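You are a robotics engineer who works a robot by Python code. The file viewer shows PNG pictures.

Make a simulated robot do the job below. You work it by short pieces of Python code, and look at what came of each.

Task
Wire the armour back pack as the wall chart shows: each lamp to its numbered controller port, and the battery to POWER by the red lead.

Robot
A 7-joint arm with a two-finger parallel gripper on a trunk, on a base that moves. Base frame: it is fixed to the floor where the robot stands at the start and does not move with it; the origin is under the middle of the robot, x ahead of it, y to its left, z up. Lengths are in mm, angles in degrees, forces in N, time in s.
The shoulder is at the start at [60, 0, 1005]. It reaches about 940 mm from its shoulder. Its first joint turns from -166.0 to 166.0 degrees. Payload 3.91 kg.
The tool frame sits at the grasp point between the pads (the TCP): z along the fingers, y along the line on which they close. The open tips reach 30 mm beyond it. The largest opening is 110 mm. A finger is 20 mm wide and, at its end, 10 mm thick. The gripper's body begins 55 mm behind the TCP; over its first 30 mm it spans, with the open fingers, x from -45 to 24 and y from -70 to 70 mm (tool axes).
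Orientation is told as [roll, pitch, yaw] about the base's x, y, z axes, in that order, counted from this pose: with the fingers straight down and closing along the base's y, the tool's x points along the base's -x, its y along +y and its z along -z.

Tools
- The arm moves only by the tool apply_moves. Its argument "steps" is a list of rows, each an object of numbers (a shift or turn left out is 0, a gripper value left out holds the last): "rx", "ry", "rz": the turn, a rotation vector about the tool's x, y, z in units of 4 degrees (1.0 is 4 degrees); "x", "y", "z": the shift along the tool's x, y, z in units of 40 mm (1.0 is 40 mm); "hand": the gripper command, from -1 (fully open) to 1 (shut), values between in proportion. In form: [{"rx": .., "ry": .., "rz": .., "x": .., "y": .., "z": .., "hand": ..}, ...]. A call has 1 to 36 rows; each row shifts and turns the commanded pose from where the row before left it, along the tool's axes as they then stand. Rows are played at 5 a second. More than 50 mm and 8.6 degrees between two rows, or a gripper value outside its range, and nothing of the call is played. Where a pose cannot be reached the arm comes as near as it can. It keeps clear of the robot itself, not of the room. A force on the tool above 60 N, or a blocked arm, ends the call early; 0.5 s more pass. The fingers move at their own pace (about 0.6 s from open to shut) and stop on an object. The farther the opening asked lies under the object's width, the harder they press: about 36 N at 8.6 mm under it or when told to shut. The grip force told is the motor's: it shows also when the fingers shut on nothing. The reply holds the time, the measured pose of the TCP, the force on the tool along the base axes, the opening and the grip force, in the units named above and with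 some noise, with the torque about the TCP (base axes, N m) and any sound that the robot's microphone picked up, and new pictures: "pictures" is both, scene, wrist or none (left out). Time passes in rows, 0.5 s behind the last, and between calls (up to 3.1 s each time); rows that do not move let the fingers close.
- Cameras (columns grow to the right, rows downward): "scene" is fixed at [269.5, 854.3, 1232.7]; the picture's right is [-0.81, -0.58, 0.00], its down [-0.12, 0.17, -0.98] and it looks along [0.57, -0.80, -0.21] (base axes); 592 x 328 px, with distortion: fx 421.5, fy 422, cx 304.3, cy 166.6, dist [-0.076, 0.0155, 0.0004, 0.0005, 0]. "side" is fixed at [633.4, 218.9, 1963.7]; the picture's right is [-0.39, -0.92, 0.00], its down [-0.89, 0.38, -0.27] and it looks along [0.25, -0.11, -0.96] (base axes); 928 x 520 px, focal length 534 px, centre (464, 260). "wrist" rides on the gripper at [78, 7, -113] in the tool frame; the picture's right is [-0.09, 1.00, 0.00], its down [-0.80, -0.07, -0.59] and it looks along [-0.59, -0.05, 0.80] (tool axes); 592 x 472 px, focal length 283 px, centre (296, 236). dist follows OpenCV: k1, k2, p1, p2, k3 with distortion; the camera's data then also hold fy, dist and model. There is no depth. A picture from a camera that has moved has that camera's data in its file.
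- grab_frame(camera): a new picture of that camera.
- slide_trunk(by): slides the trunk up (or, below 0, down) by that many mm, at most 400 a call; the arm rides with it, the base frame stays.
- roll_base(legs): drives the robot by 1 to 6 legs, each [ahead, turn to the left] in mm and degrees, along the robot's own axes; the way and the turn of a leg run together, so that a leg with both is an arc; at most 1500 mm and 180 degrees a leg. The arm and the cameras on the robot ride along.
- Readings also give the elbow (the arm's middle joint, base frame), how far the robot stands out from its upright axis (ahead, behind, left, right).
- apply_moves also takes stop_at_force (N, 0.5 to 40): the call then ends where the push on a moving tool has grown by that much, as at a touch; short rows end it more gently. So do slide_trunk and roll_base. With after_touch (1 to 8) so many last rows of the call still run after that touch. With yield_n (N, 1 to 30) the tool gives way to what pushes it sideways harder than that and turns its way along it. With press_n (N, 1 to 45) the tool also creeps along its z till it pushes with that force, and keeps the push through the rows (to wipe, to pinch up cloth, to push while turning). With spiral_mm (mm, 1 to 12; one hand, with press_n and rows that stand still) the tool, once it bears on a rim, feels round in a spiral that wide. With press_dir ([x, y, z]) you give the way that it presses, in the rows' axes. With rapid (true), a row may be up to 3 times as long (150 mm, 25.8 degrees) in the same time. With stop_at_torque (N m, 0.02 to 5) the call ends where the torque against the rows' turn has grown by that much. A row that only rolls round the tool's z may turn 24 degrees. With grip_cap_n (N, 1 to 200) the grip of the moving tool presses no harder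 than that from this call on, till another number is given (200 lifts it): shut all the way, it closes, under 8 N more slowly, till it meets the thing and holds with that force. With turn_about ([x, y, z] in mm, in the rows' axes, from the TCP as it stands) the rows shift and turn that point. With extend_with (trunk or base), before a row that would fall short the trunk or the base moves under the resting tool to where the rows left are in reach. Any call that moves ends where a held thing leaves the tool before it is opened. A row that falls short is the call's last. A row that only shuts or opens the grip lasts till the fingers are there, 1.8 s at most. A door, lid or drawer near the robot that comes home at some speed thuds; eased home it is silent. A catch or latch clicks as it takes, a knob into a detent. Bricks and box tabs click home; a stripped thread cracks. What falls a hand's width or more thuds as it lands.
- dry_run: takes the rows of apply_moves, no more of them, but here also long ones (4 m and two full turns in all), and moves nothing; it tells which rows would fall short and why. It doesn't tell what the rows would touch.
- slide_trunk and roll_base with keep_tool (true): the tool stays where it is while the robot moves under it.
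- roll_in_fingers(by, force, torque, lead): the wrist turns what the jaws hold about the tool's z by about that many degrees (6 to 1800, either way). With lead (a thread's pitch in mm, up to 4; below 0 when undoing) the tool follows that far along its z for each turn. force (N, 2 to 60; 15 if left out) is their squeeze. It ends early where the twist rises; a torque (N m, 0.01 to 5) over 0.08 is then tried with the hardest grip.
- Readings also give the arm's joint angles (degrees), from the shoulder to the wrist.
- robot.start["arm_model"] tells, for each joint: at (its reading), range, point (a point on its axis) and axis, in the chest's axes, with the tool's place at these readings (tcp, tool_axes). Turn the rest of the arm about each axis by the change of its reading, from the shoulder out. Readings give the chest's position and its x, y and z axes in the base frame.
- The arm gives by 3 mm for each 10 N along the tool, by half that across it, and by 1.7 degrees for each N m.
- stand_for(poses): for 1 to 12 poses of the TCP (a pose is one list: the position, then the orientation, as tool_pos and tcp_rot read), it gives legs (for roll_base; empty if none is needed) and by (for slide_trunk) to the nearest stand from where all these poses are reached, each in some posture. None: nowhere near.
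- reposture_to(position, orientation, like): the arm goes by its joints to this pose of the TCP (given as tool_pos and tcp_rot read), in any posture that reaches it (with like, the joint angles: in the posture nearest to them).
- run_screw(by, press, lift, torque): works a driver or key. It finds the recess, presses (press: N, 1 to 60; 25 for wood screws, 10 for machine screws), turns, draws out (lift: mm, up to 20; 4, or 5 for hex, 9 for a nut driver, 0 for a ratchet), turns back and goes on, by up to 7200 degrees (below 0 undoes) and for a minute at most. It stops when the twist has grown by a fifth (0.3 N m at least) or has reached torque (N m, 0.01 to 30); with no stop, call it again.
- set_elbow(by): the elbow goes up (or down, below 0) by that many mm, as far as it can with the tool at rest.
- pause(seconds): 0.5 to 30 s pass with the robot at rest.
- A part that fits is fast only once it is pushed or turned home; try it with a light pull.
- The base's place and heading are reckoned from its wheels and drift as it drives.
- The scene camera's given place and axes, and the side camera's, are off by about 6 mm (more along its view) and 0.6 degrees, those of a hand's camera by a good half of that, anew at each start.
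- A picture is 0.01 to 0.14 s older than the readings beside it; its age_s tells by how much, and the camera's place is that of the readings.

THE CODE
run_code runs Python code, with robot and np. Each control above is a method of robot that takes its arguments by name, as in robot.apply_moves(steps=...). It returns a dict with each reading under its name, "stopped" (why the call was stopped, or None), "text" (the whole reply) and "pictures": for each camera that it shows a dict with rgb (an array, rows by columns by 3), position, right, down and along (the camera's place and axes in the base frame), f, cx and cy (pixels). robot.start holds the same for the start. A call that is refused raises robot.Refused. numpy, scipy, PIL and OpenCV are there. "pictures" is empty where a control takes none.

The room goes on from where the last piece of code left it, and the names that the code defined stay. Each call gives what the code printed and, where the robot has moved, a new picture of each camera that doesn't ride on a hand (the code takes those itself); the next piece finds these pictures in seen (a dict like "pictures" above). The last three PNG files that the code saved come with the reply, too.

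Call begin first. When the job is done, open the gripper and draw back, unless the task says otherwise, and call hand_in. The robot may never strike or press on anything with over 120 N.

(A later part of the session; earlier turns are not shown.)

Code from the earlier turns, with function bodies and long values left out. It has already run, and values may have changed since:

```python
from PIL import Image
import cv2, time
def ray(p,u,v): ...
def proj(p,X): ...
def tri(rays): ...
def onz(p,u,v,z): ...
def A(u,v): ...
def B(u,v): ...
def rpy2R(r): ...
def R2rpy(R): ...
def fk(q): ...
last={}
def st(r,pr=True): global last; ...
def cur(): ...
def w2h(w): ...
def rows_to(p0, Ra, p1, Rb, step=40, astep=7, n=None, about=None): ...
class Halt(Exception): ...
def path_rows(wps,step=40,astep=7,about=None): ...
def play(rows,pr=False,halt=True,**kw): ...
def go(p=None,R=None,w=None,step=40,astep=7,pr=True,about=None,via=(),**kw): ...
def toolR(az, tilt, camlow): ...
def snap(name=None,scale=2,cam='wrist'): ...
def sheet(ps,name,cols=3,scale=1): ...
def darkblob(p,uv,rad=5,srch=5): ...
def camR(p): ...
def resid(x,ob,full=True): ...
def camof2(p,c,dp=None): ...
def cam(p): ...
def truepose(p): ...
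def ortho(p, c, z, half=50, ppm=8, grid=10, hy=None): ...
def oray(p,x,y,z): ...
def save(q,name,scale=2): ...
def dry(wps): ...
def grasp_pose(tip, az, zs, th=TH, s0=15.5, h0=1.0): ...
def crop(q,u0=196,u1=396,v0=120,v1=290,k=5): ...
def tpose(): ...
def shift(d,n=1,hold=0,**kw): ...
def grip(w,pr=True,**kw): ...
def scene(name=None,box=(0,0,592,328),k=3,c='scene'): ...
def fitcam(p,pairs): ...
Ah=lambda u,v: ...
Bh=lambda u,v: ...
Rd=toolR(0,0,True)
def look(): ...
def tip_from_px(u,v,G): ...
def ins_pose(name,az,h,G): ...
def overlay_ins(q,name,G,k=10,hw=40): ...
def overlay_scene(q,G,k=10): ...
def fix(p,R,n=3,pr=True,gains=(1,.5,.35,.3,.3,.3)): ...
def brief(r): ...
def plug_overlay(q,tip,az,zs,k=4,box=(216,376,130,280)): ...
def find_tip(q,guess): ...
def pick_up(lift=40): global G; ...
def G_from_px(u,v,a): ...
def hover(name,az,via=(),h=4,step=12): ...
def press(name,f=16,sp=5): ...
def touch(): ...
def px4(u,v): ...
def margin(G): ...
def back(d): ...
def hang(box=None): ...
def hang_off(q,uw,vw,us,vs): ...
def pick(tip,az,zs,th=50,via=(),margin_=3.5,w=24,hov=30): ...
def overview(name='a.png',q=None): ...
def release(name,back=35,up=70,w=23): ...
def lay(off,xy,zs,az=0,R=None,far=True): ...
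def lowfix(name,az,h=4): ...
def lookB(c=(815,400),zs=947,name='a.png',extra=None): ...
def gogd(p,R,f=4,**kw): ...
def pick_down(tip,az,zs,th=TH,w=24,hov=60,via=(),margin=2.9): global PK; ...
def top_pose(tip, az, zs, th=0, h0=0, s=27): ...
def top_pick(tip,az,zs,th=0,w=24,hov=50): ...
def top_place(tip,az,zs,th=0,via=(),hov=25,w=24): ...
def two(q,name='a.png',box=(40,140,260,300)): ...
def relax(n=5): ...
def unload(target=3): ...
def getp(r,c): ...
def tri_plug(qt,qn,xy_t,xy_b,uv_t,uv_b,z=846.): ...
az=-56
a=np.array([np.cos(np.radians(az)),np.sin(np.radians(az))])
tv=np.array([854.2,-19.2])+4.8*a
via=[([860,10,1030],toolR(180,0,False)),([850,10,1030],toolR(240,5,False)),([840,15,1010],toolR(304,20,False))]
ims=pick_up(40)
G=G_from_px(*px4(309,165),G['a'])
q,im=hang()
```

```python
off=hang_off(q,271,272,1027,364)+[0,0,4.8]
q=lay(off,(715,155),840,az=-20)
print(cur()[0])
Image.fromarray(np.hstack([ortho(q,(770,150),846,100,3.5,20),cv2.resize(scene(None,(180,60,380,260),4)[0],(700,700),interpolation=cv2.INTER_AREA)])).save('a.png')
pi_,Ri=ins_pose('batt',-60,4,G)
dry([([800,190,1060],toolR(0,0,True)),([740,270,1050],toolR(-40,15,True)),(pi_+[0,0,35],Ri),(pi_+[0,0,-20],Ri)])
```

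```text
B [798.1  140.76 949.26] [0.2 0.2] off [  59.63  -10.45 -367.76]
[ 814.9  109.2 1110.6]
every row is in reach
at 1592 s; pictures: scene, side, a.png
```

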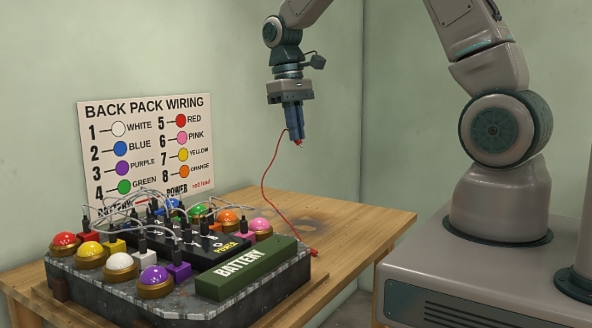

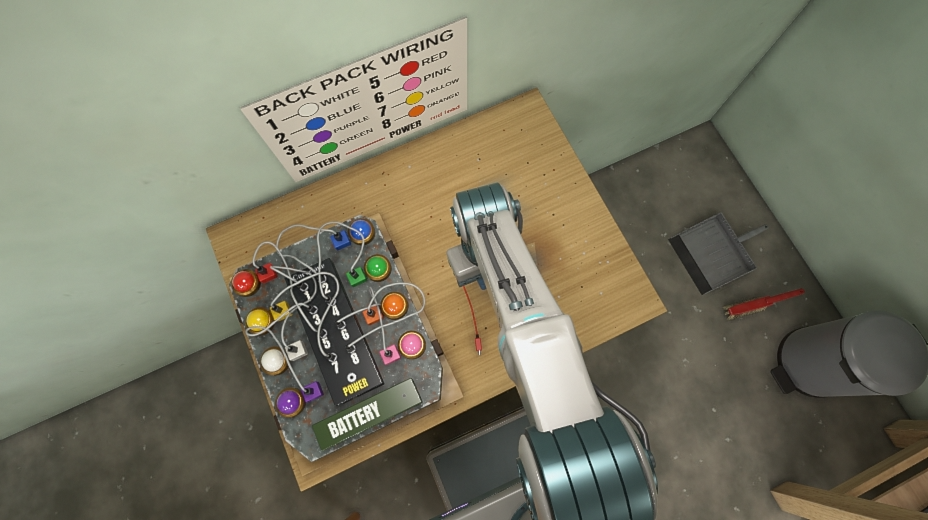

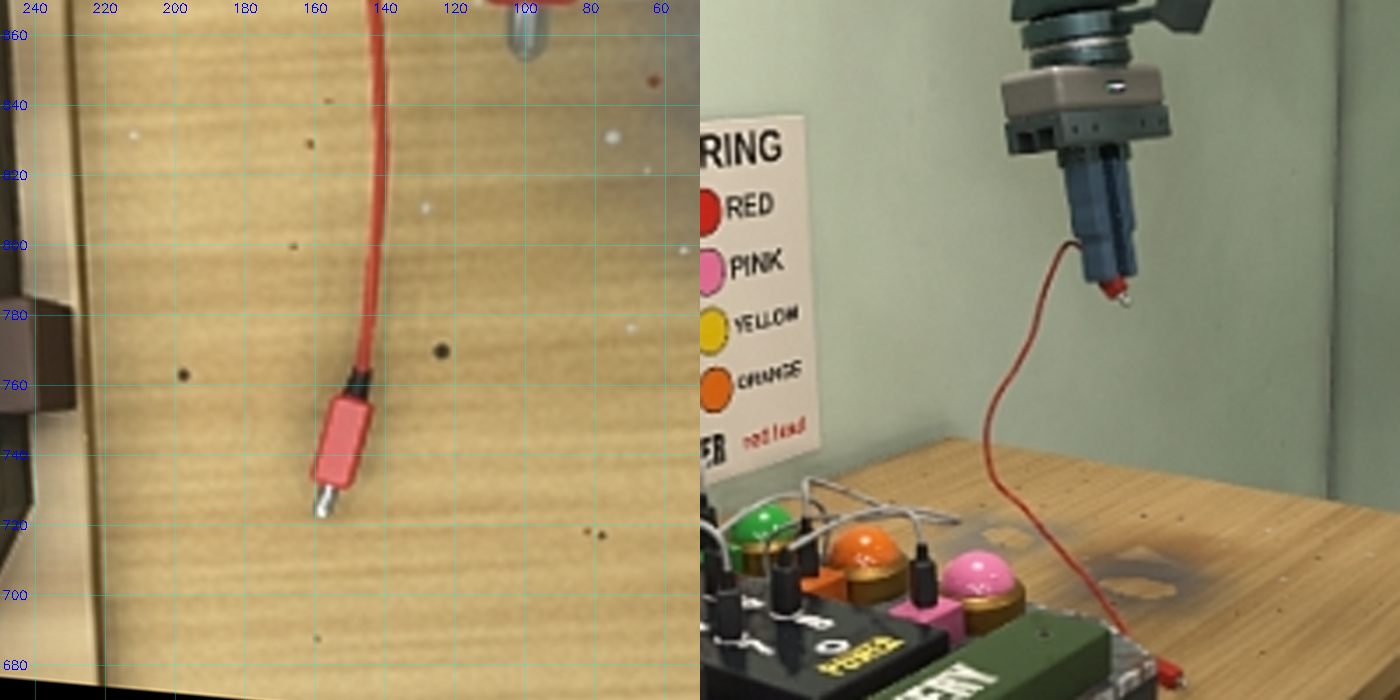

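```python
go([790,180,1070],toolR(-10,5,True),step=8,astep=3,pr=False)
go([735,270,1055],toolR(-45,18,True),step=8,astep=3,pr=True);print(last['elbow'])
q=hover('batt',-60,step=8);print(last['elbow'])
qa=overview('b.png')
```

```text
t 1597.6 pos [733.8, 270.4, 1056.4] rot [0.1, -18.1, -45.2] F [-0.3, 0.3, -0.4] w 11.0 g 35.9 q [-34.4, 11.4, -12.1, 133.5, -28.4, 31.7, 92.8]  
[471.0, 232.5, 1513.2]
 fix err [ 0.66  1.25 -0.  ] 0.46 q [-57.0, 27.9, -13.0, 131.6, -45.5, 41.7, 145.6]
 tip-hole [0.5  1.41 3.89]
[493.3, 350.9, 1466.0]
at 1605 s; pictures: scene, side, a.png, b.png
```

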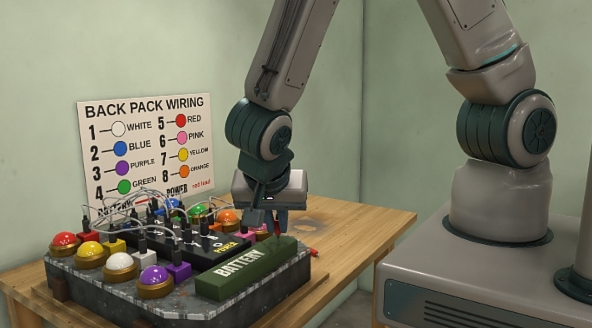

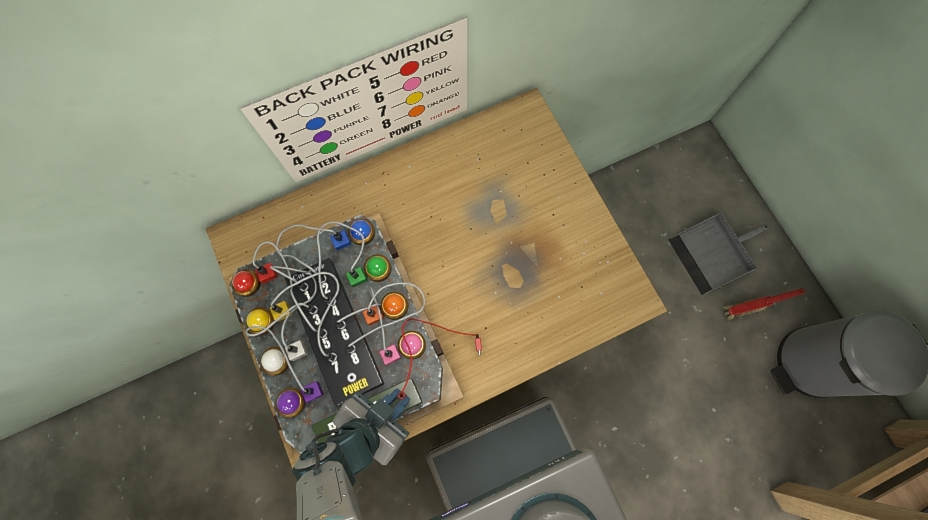

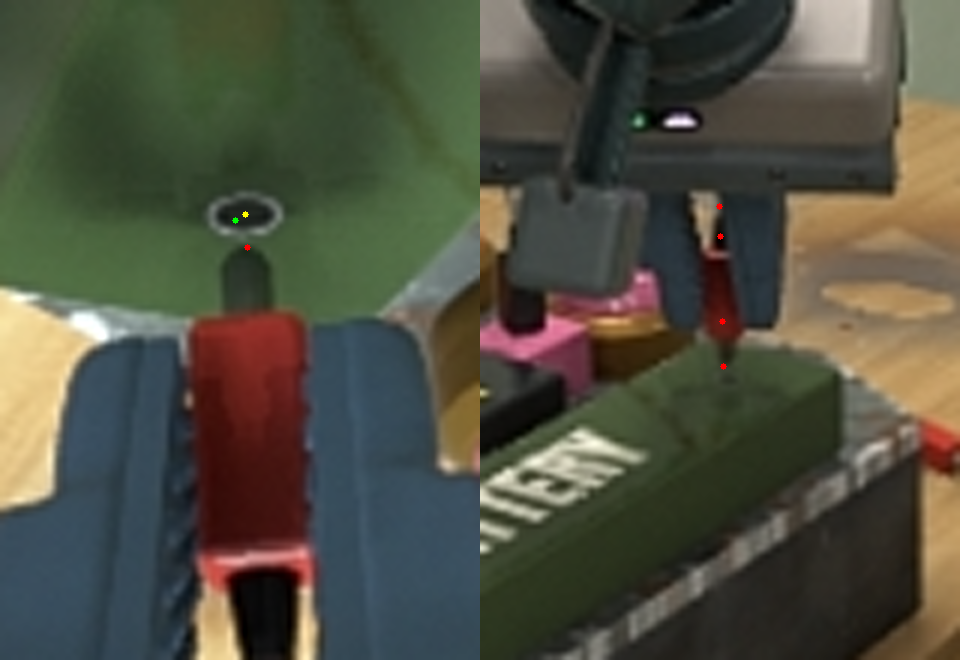

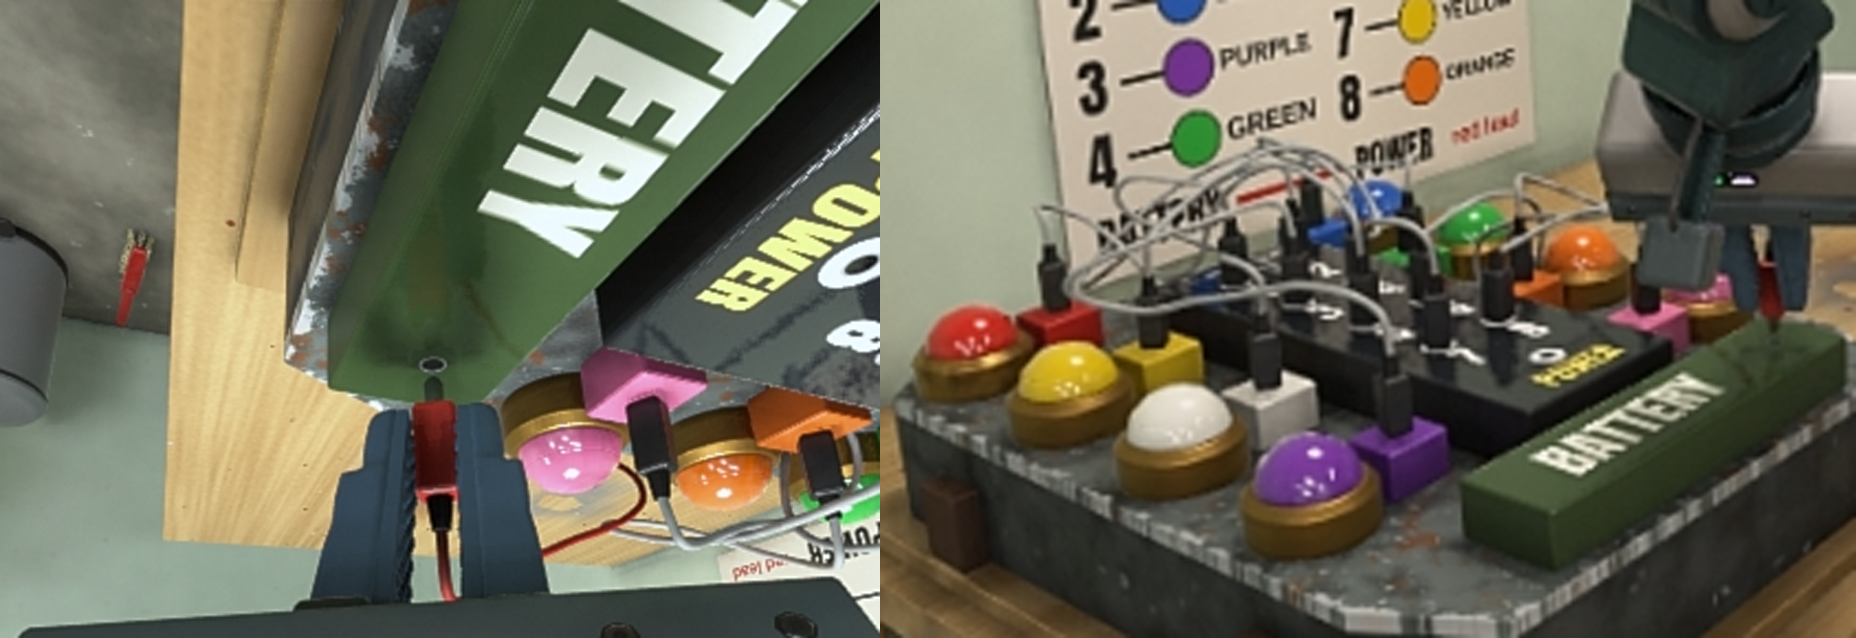

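```python
r=press('batt')
```

```text
t 1609.3 pos [688.8, 338.4, 974.5] rot [-0.2, -39.0, -59.7] F [-1.5, 2.3, 0.4] w 11.0 g 35.7 q [-59.3, 31.7, -14.2, 131.0, -47.4, 41.7, 149.7] STOP stopped in row 10: it sank and bears again, or is held from two sides; the commanded pose is now the measured one
['force: [-1.5, 2.3, 0.4]', 'mean force: [0.42, -1.03, 5.76]', 'torque: [0.06, 0.03, -0.01]', 'gripper_width: 11.0', 'grip_force: 35.7', 'the tool went since the first touch: [-0.5, 1.3, -7.2]', 'heard: snap', 'stopped in row 10: it sank and bears again, or is held from two sides; the commanded pose is now the measured one']
 tip-hole [  1.32  -0.58 -10.53]
at 1610 s; pictures: scene, side, b.png
```

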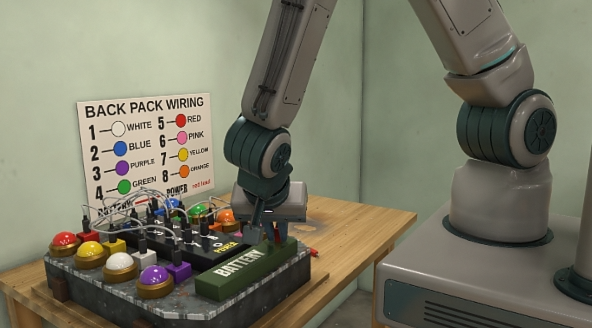

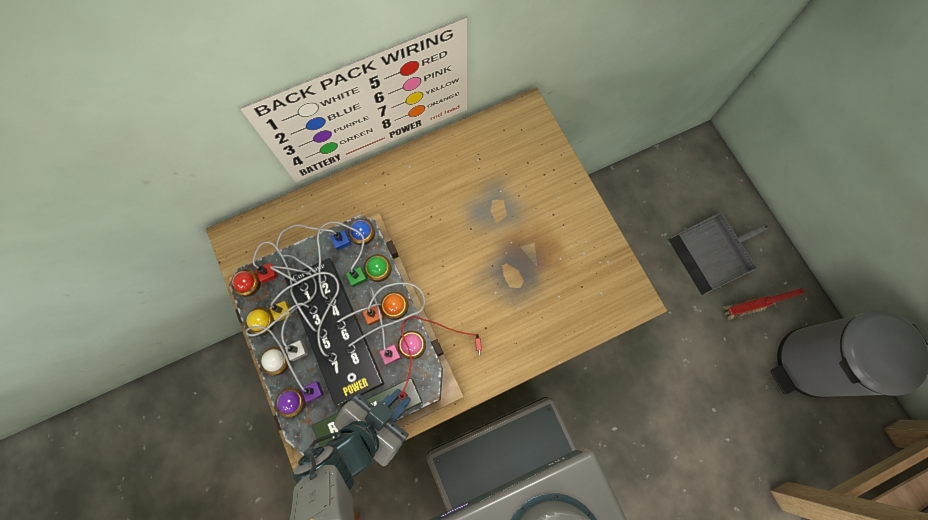

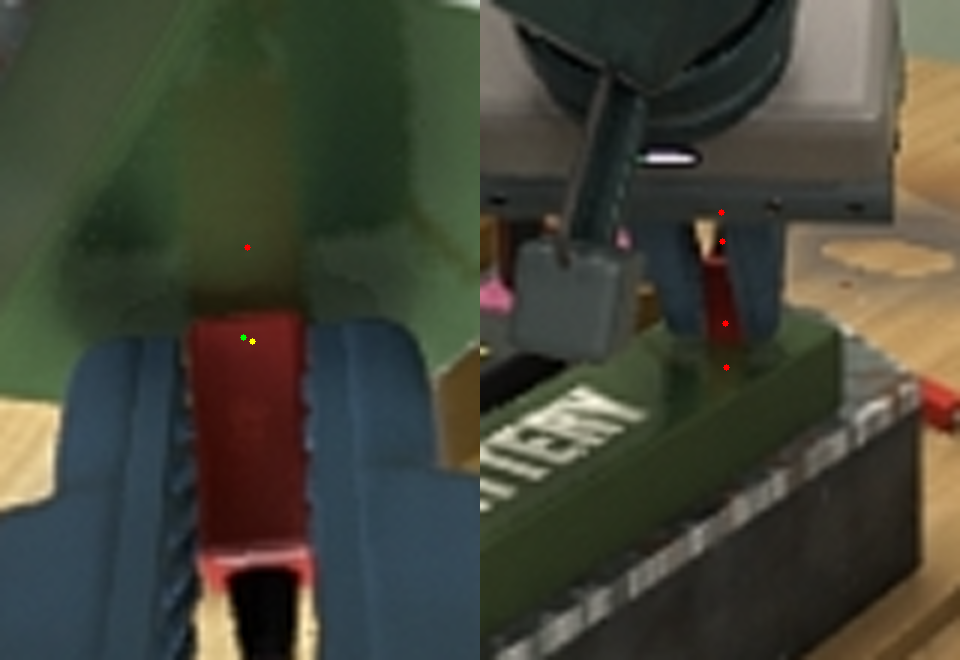

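```python
q=release('batt',up=90,w=22)
go([760,260,1120],toolR(-25,10,True),step=15,astep=4,pr=False)
go([780,170,1110],Rd,step=15,astep=4,pr=False);qa=snap()
go([770,155,990],Rd,step=15,pr=False,stop_at_force=4);qb=snap()
sheet([ortho(qa,(745,155),846,40,7.5),ortho(qb,(745,155),846,40,7.5),cv2.resize(qa['rgb'][0:290,151:441],(600,600),interpolation=cv2.INTER_CUBIC)],'a.png',3)
```

```text
pull [-1.7, 1.5, -0.2] [-1.8, 2.6, -4.2] [  0.8  -1.2 -11.3] []
  off by 3.0 mm 0.3 deg
at 1631 s; pictures: scene, side, a.png
```

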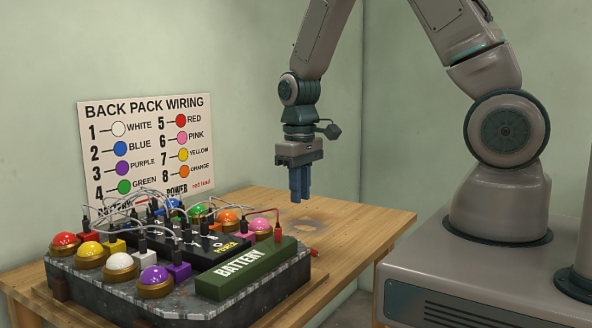

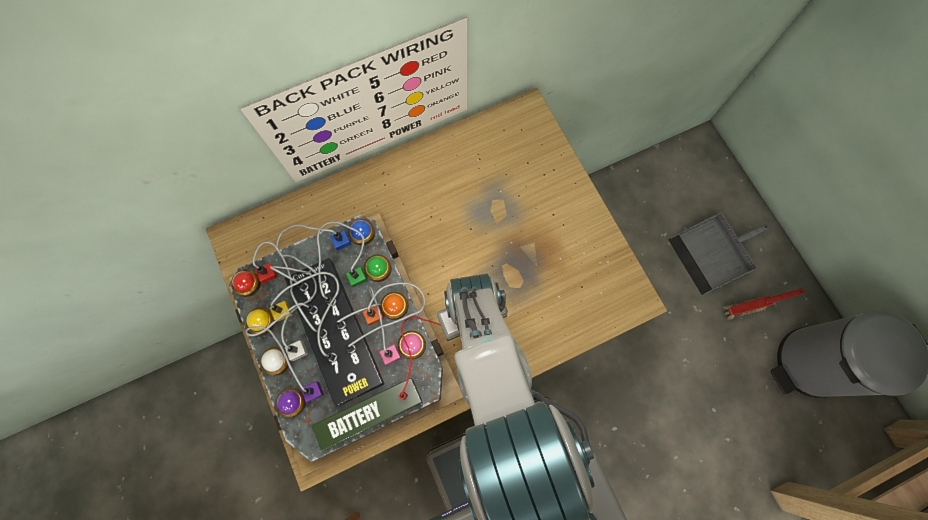

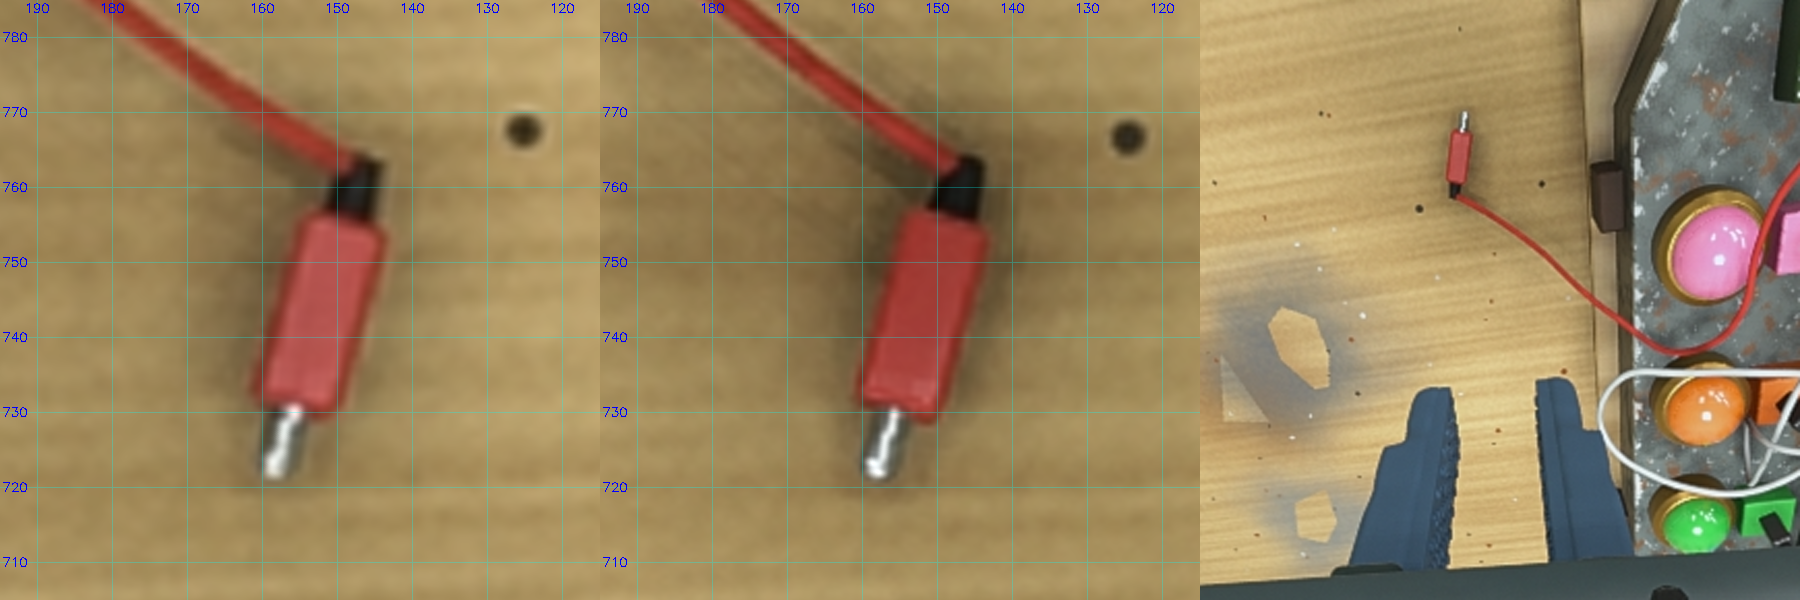

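```python
az=164.6;a=np.array([np.cos(np.radians(az)),np.sin(np.radians(az))]);tv=np.array([721.2,157.7])+4.8*a
try:
    im=pick(tv,az,840,th=54,via=[([775,145,970],toolR(170,25,False))],margin_=4.5)
    Image.fromarray(np.hstack([im,cv2.resize(scene(None,(240,170,360,280),5)[0],(640,600))])).save('a.png')
except Halt as e: print(e)
```

```text
fix err [-0.22  0.08 -0.39] 0.08 q [-0.2, 63.7, -12.8, 89.3, 15.6, 83.5, -4.8]
t 1640.3 pos [764.4, 145.7, 864.8] rot [-0.1, 54.0, -15.5] F [0.7, 0.2, 0.4] w 23.9 g 0.1 q [-0.1, 65.1, -12.5, 88.4, 15.8, 83.0, -4.8] STOP stopped in row 11: the force on the tool changed by as much as was asked; the commanded pose now lies on the row's line, as far along as the tool got
 touch True corner h 0.67 d [ 0.22 -0.95  0.62]
at 1641 s; pictures: scene, side, a.png
```

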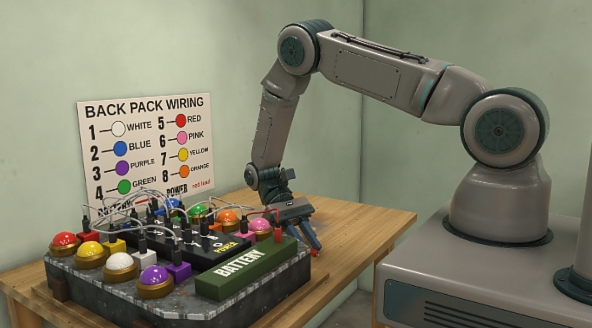

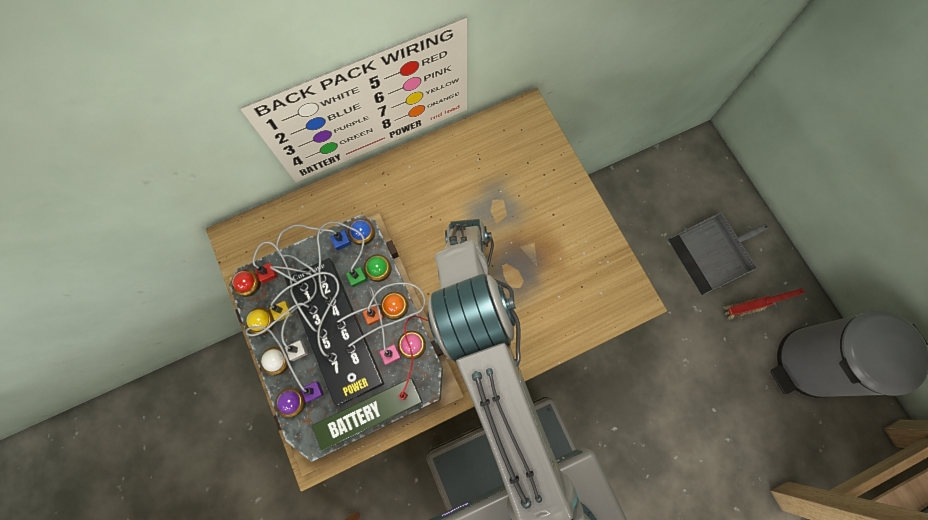

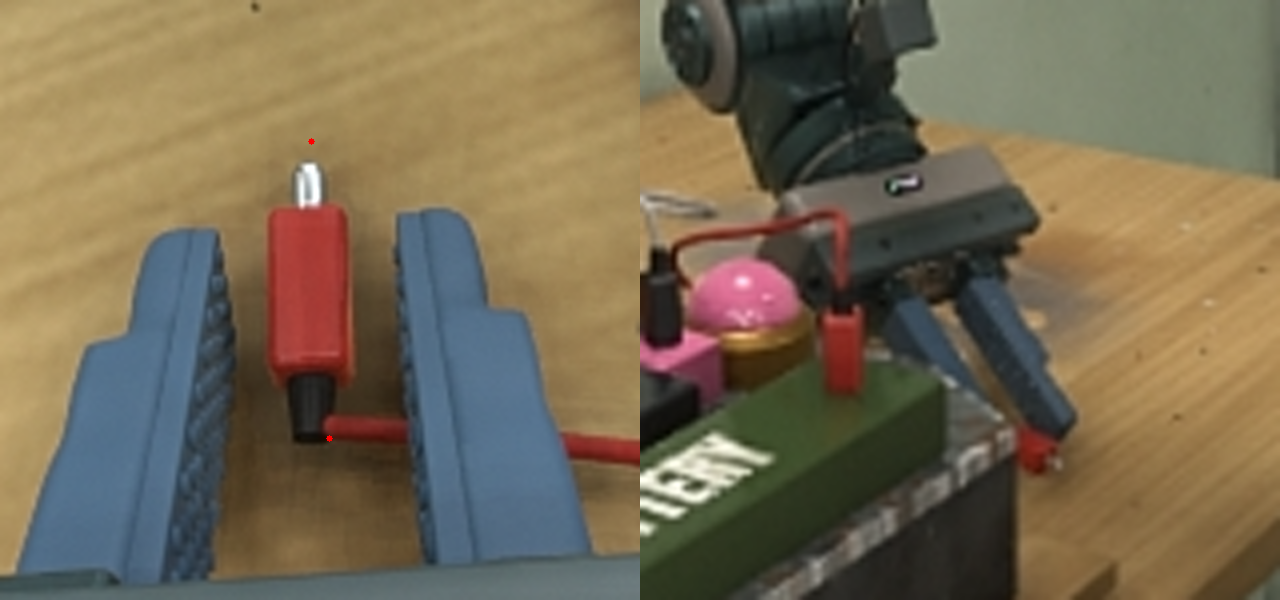

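```python
ims=pick_up(40);sheet(ims,'a.png',2)
```

```text
t 1641.4 pos [762.4, 145.9, 866.2] rot [-0.1, 54.0, -15.5] F [-0.1, 0.0, 0.9] w 10.8 g 35.8 q [-0.1, 65.1, -12.5, 88.5, 15.8, 82.9, -4.7]  
{'tip': array([11.31,  1.1 , 50.52]), 'a': array([0.59, 0.  , 0.81])} [292.55 164.86] w 10.8
at 1643 s; pictures: scene, side, a.png
```

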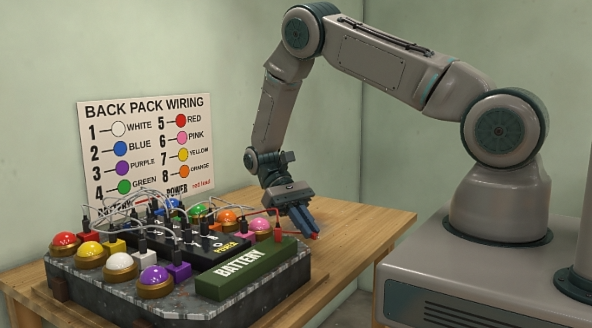

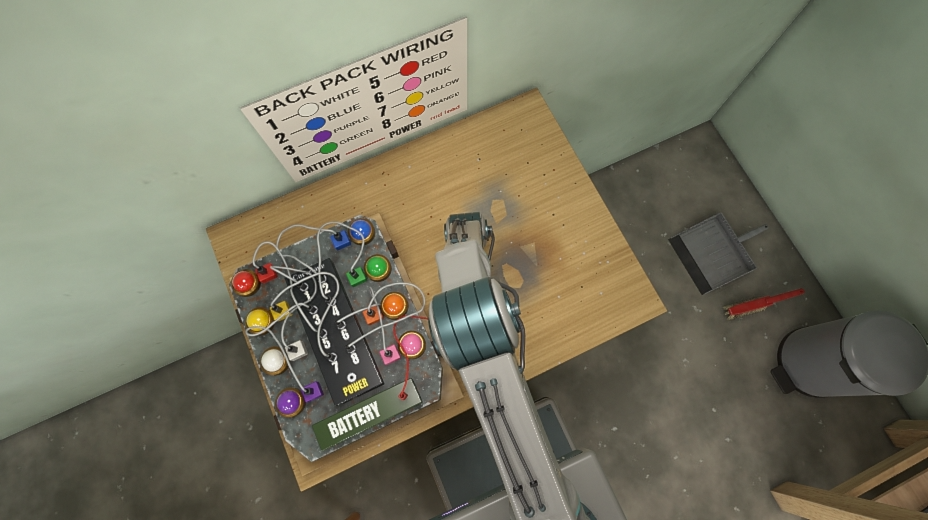

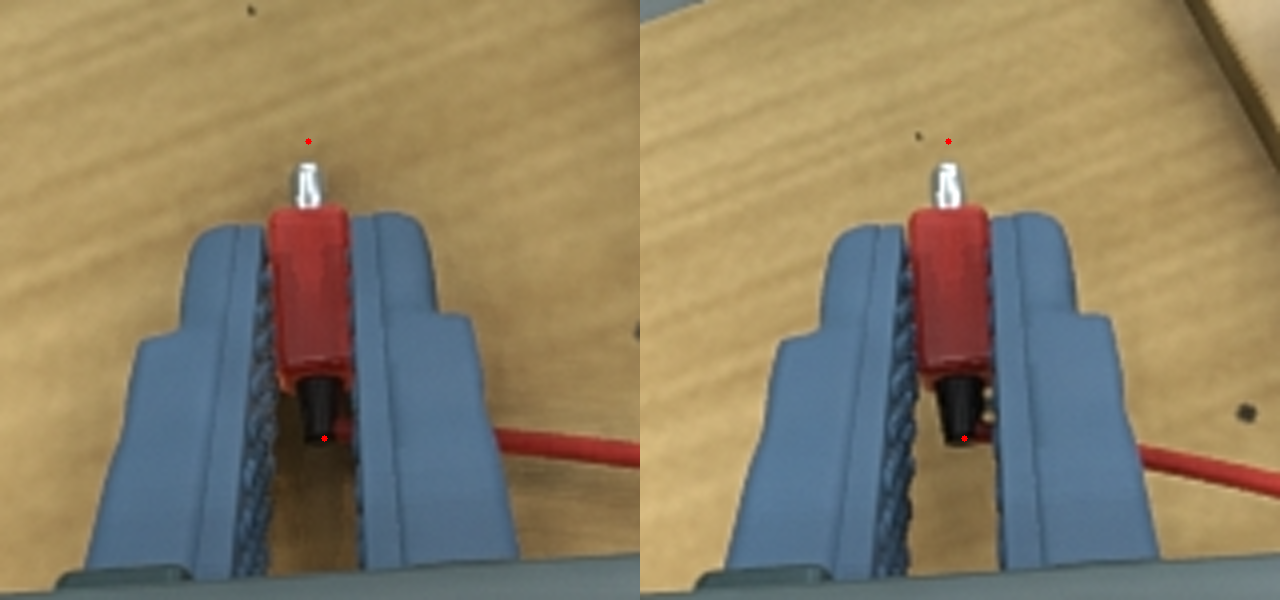

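```python
G=G_from_px(*px4(307,163),G['a']);print(G,margin(G)+4.8)
go([770,155,1020],toolR(170,30,False),step=10,astep=4,pr=False)
go([765,230,1100],toolR(170,0,False),step=10,astep=4,pr=False)
pi_,Ri=ins_pose('P',-28,75,G)
go(pi_,Ri,step=8,astep=3,pr=True);print(last['elbow'])
qa=overview('a.png')
```

```text
{'tip': array([ 9.4 ,  0.76, 46.73]), 'a': array([0.59, 0.  , 0.81])} 5.739031362176941
t 1653.8 pos [752.3, 411.1, 1063.9] rot [-0.5, -36.1, -27.9] F [0.1, 0.5, 0.3] w 10.8 g 36.3 q [-71.3, 22.6, -29.2, 124.4, -46.0, 34.1, 112.6]  
[444.5, 334.2, 1488.2]
at 1654 s; pictures: scene, side, a.png
```

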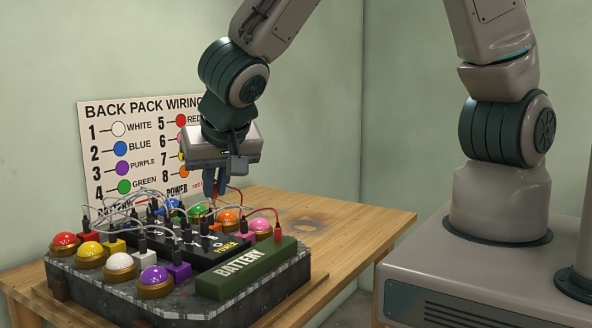

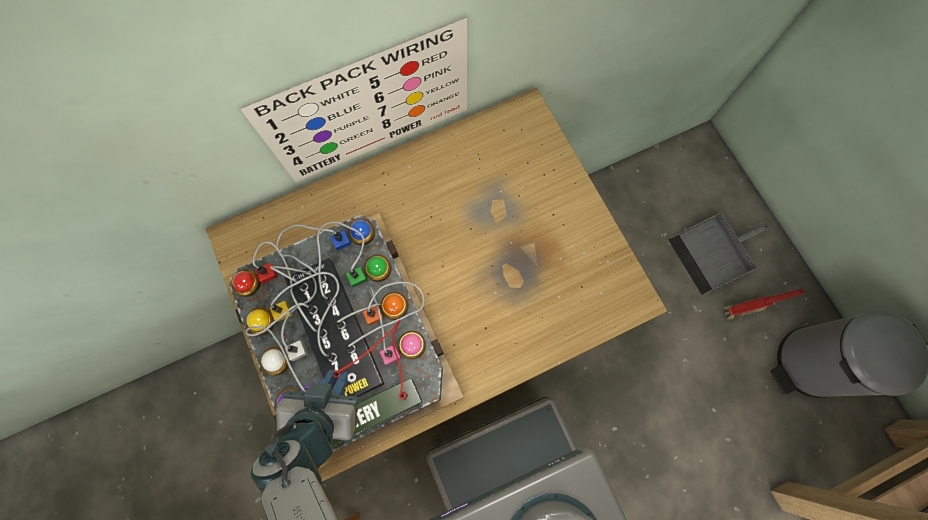

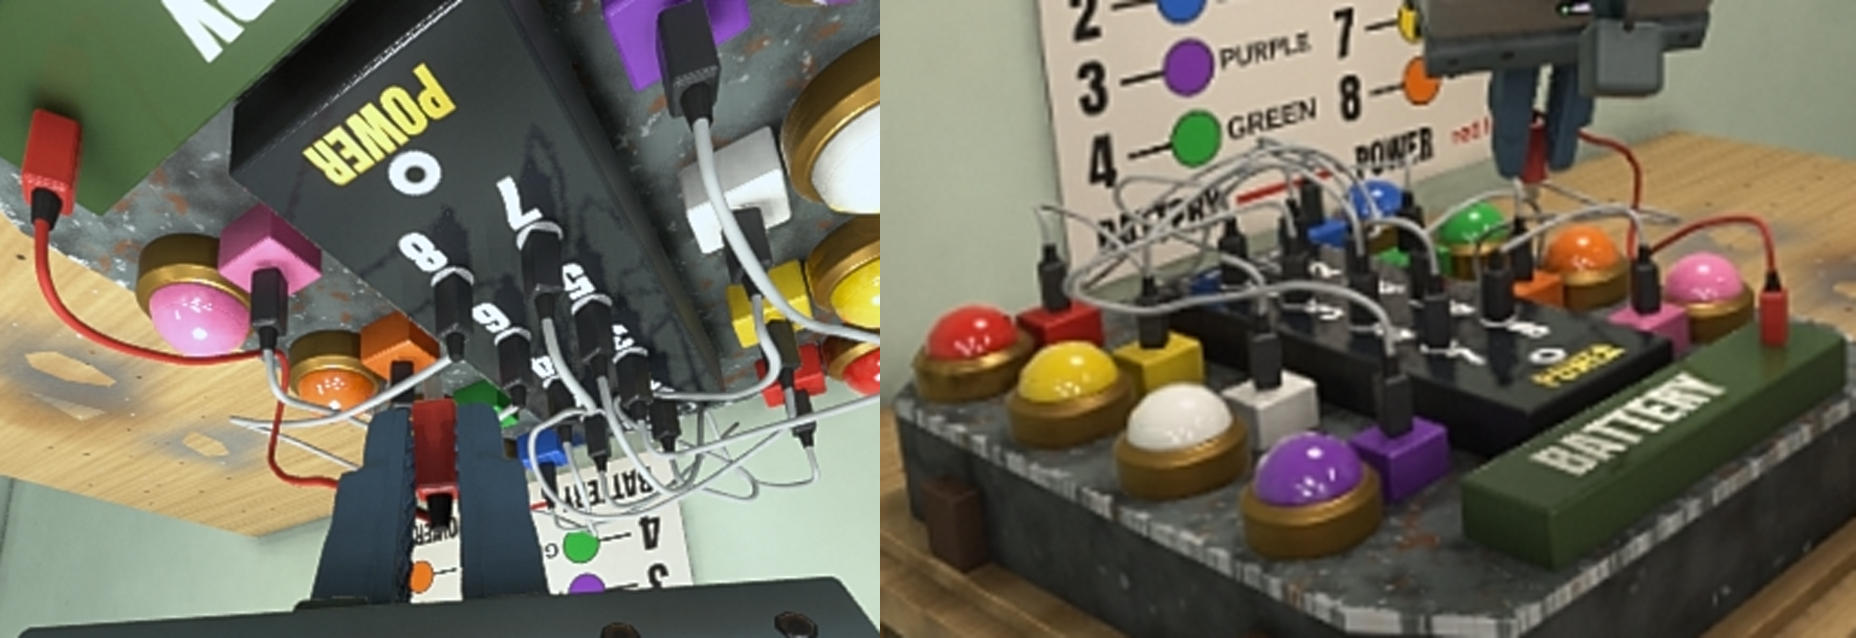

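```python
pi_,Ri=ins_pose('P',-28,4,G)
r=gogd(pi_,Ri,step=5);q=fix(pi_,Ri,n=3)
sheet([overlay_ins(q,'P',G,6),overlay_scene(q,G,6)],'a.png',2)
qa=overview('b.png')
```

```text
fix err [-0.65 -1.03  1.14] 0.33 q [-73.6, 32.8, -32.4, 126.8, -50.7, 22.9, 123.1]
 tip-hole [-0.61 -0.77  5.11]
at 1660 s; pictures: scene, side, a.png, b.png
```

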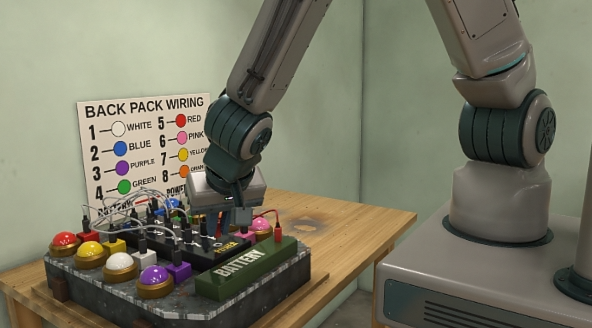

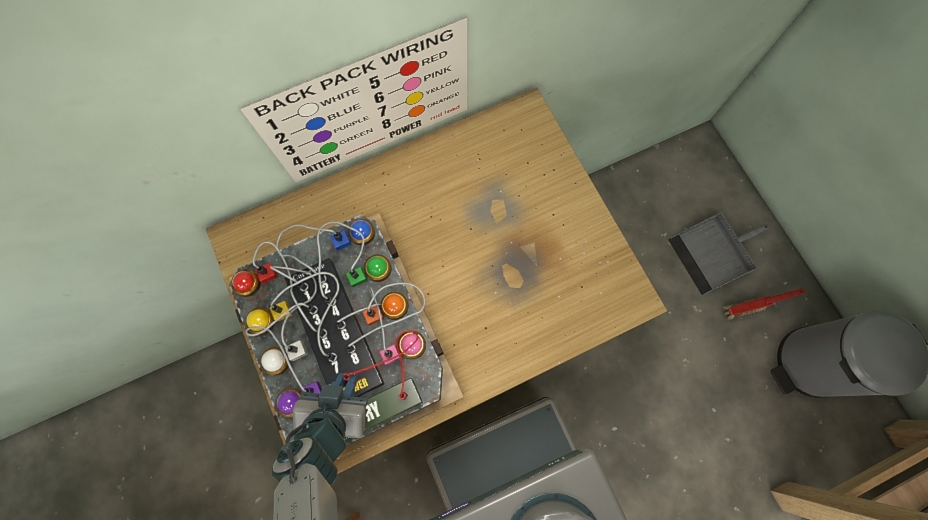

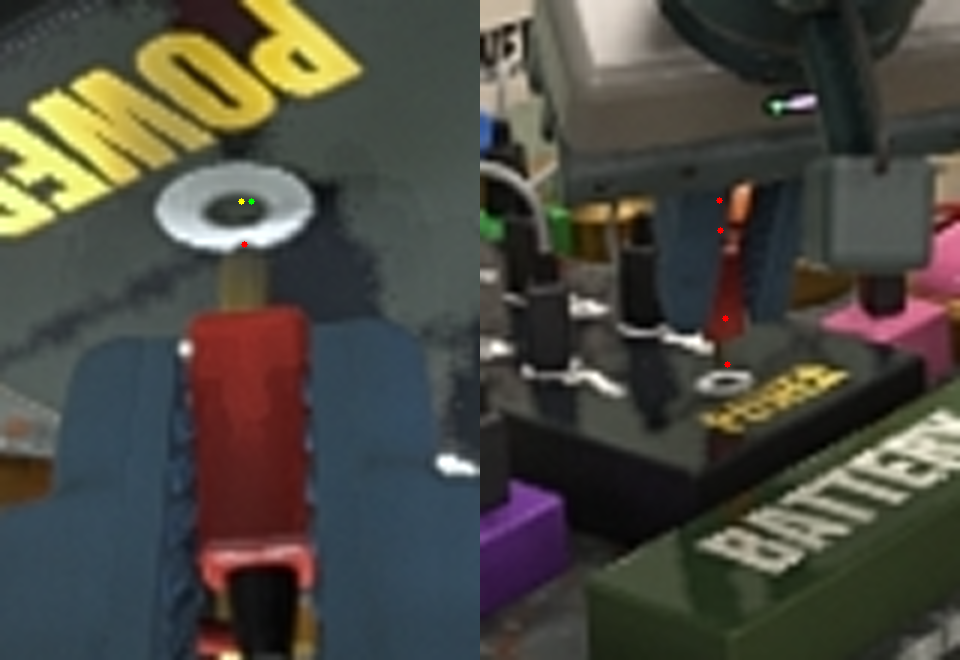

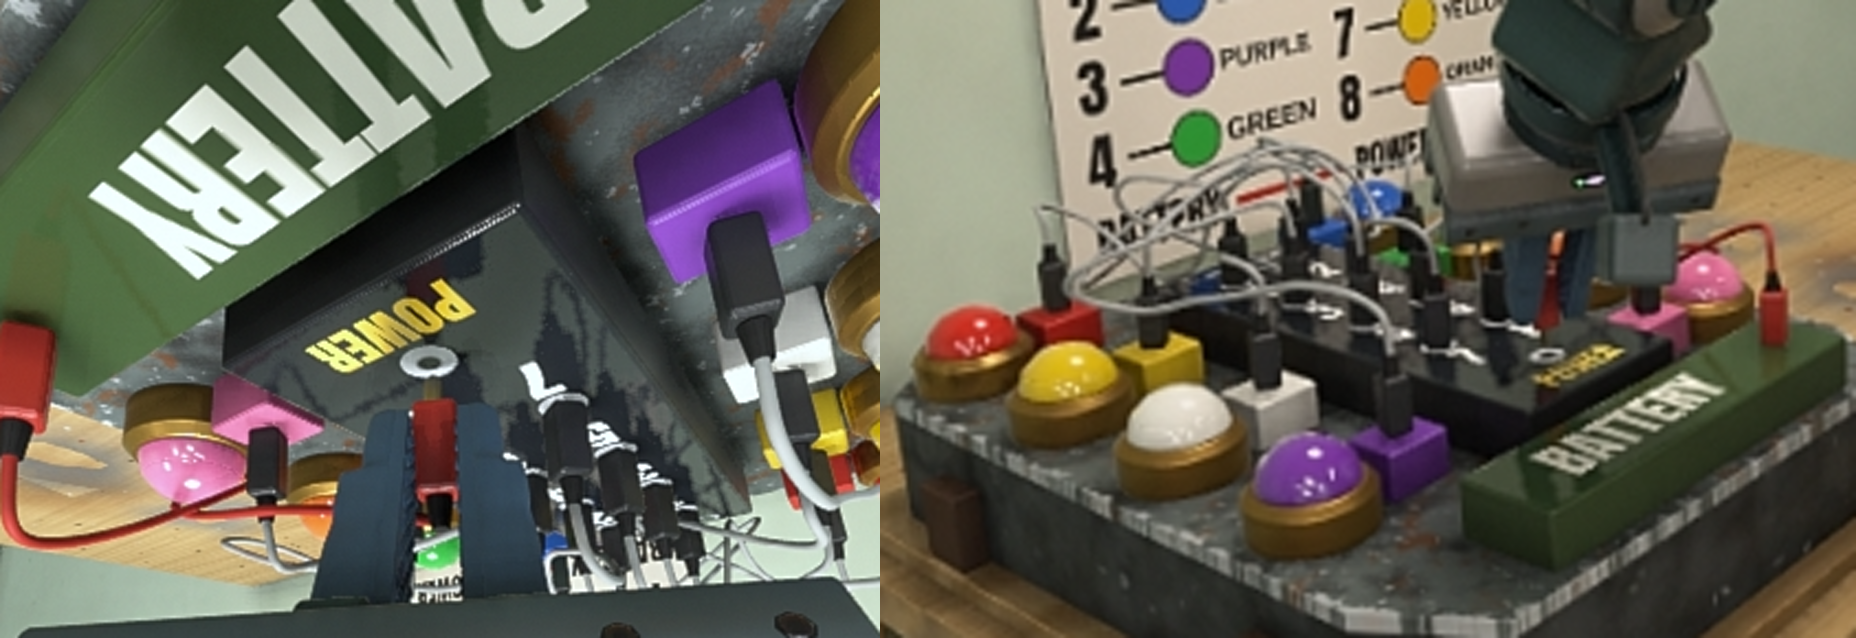

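```python
shift((0.6,-0.7,-1.2))
r=press('P')
```

```text
t 1665.8 pos [750.6, 409.6, 977.9] rot [-0.2, -39.1, -28.4] F [-3.2, -1.8, 0.5] w 10.8 g 35.8 q [-78.4, 38.0, -36.3, 126.7, -52.9, 21.5, 129.2] STOP stopped in row 10: it sank and bears again, or is held from two sides; the commanded pose is now the measured one
['force: [-3.2, -1.8, 0.5]', 'mean force: [-0.17, -0.43, 7.05]', 'torque: [-0.07, 0.1, -0.03]', 'gripper_width: 10.8', 'grip_force: 35.8', 'the tool went since the first touch: [-1.7, 1.5, -7.6]', 'heard: snap', 'stopped in row 10: it sank and bears again, or is held from two sides; the commanded pose is now the measured one']
 tip-hole [-0.43 -1.45 -9.31]
at 1666 s; pictures: scene, side, b.png
```

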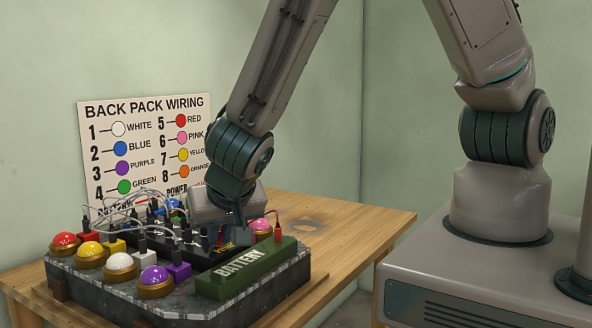

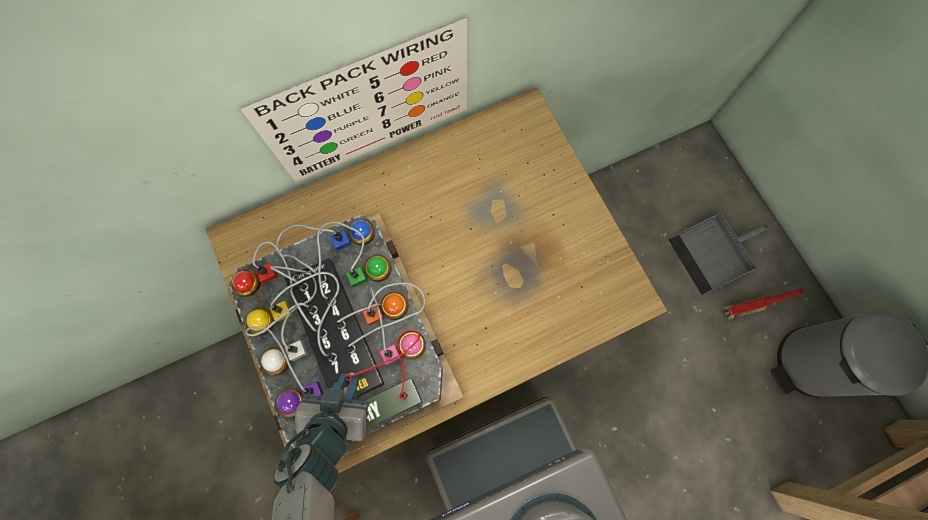

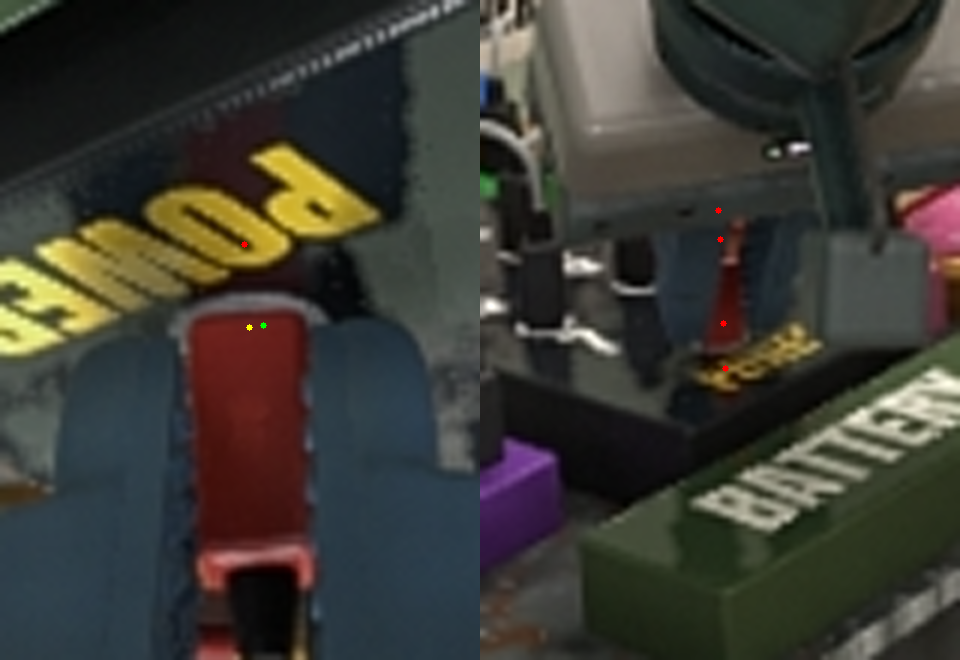

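```python
q=release('P',up=90,w=22)
go([790,400,1120],toolR(0,25,True),step=15,astep=4,pr=False,w=100);q1=snap()
go([900,405,1150],Rd,step=15,astep=4,pr=False);q2=snap()
go([1000,405,1130],toolR(0,10,True),step=15,astep=4,pr=False);q3=snap()
for n,qq in (('a.png',q1),('b.png',q2),('c.png',q3)):
    Image.fromarray(cv2.resize(qq['rgb'][0:290,:],None,fx=3,fy=3,interpolation=cv2.INTER_CUBIC)).save(n)
```

```text
pull [-2.2, -1.7, 0.2] [-2.2, -0.6, -5.2] [ 1.2 -1.  -9.9] []
at 1684 s; pictures: scene, side, a.png, b.png, c.png
```

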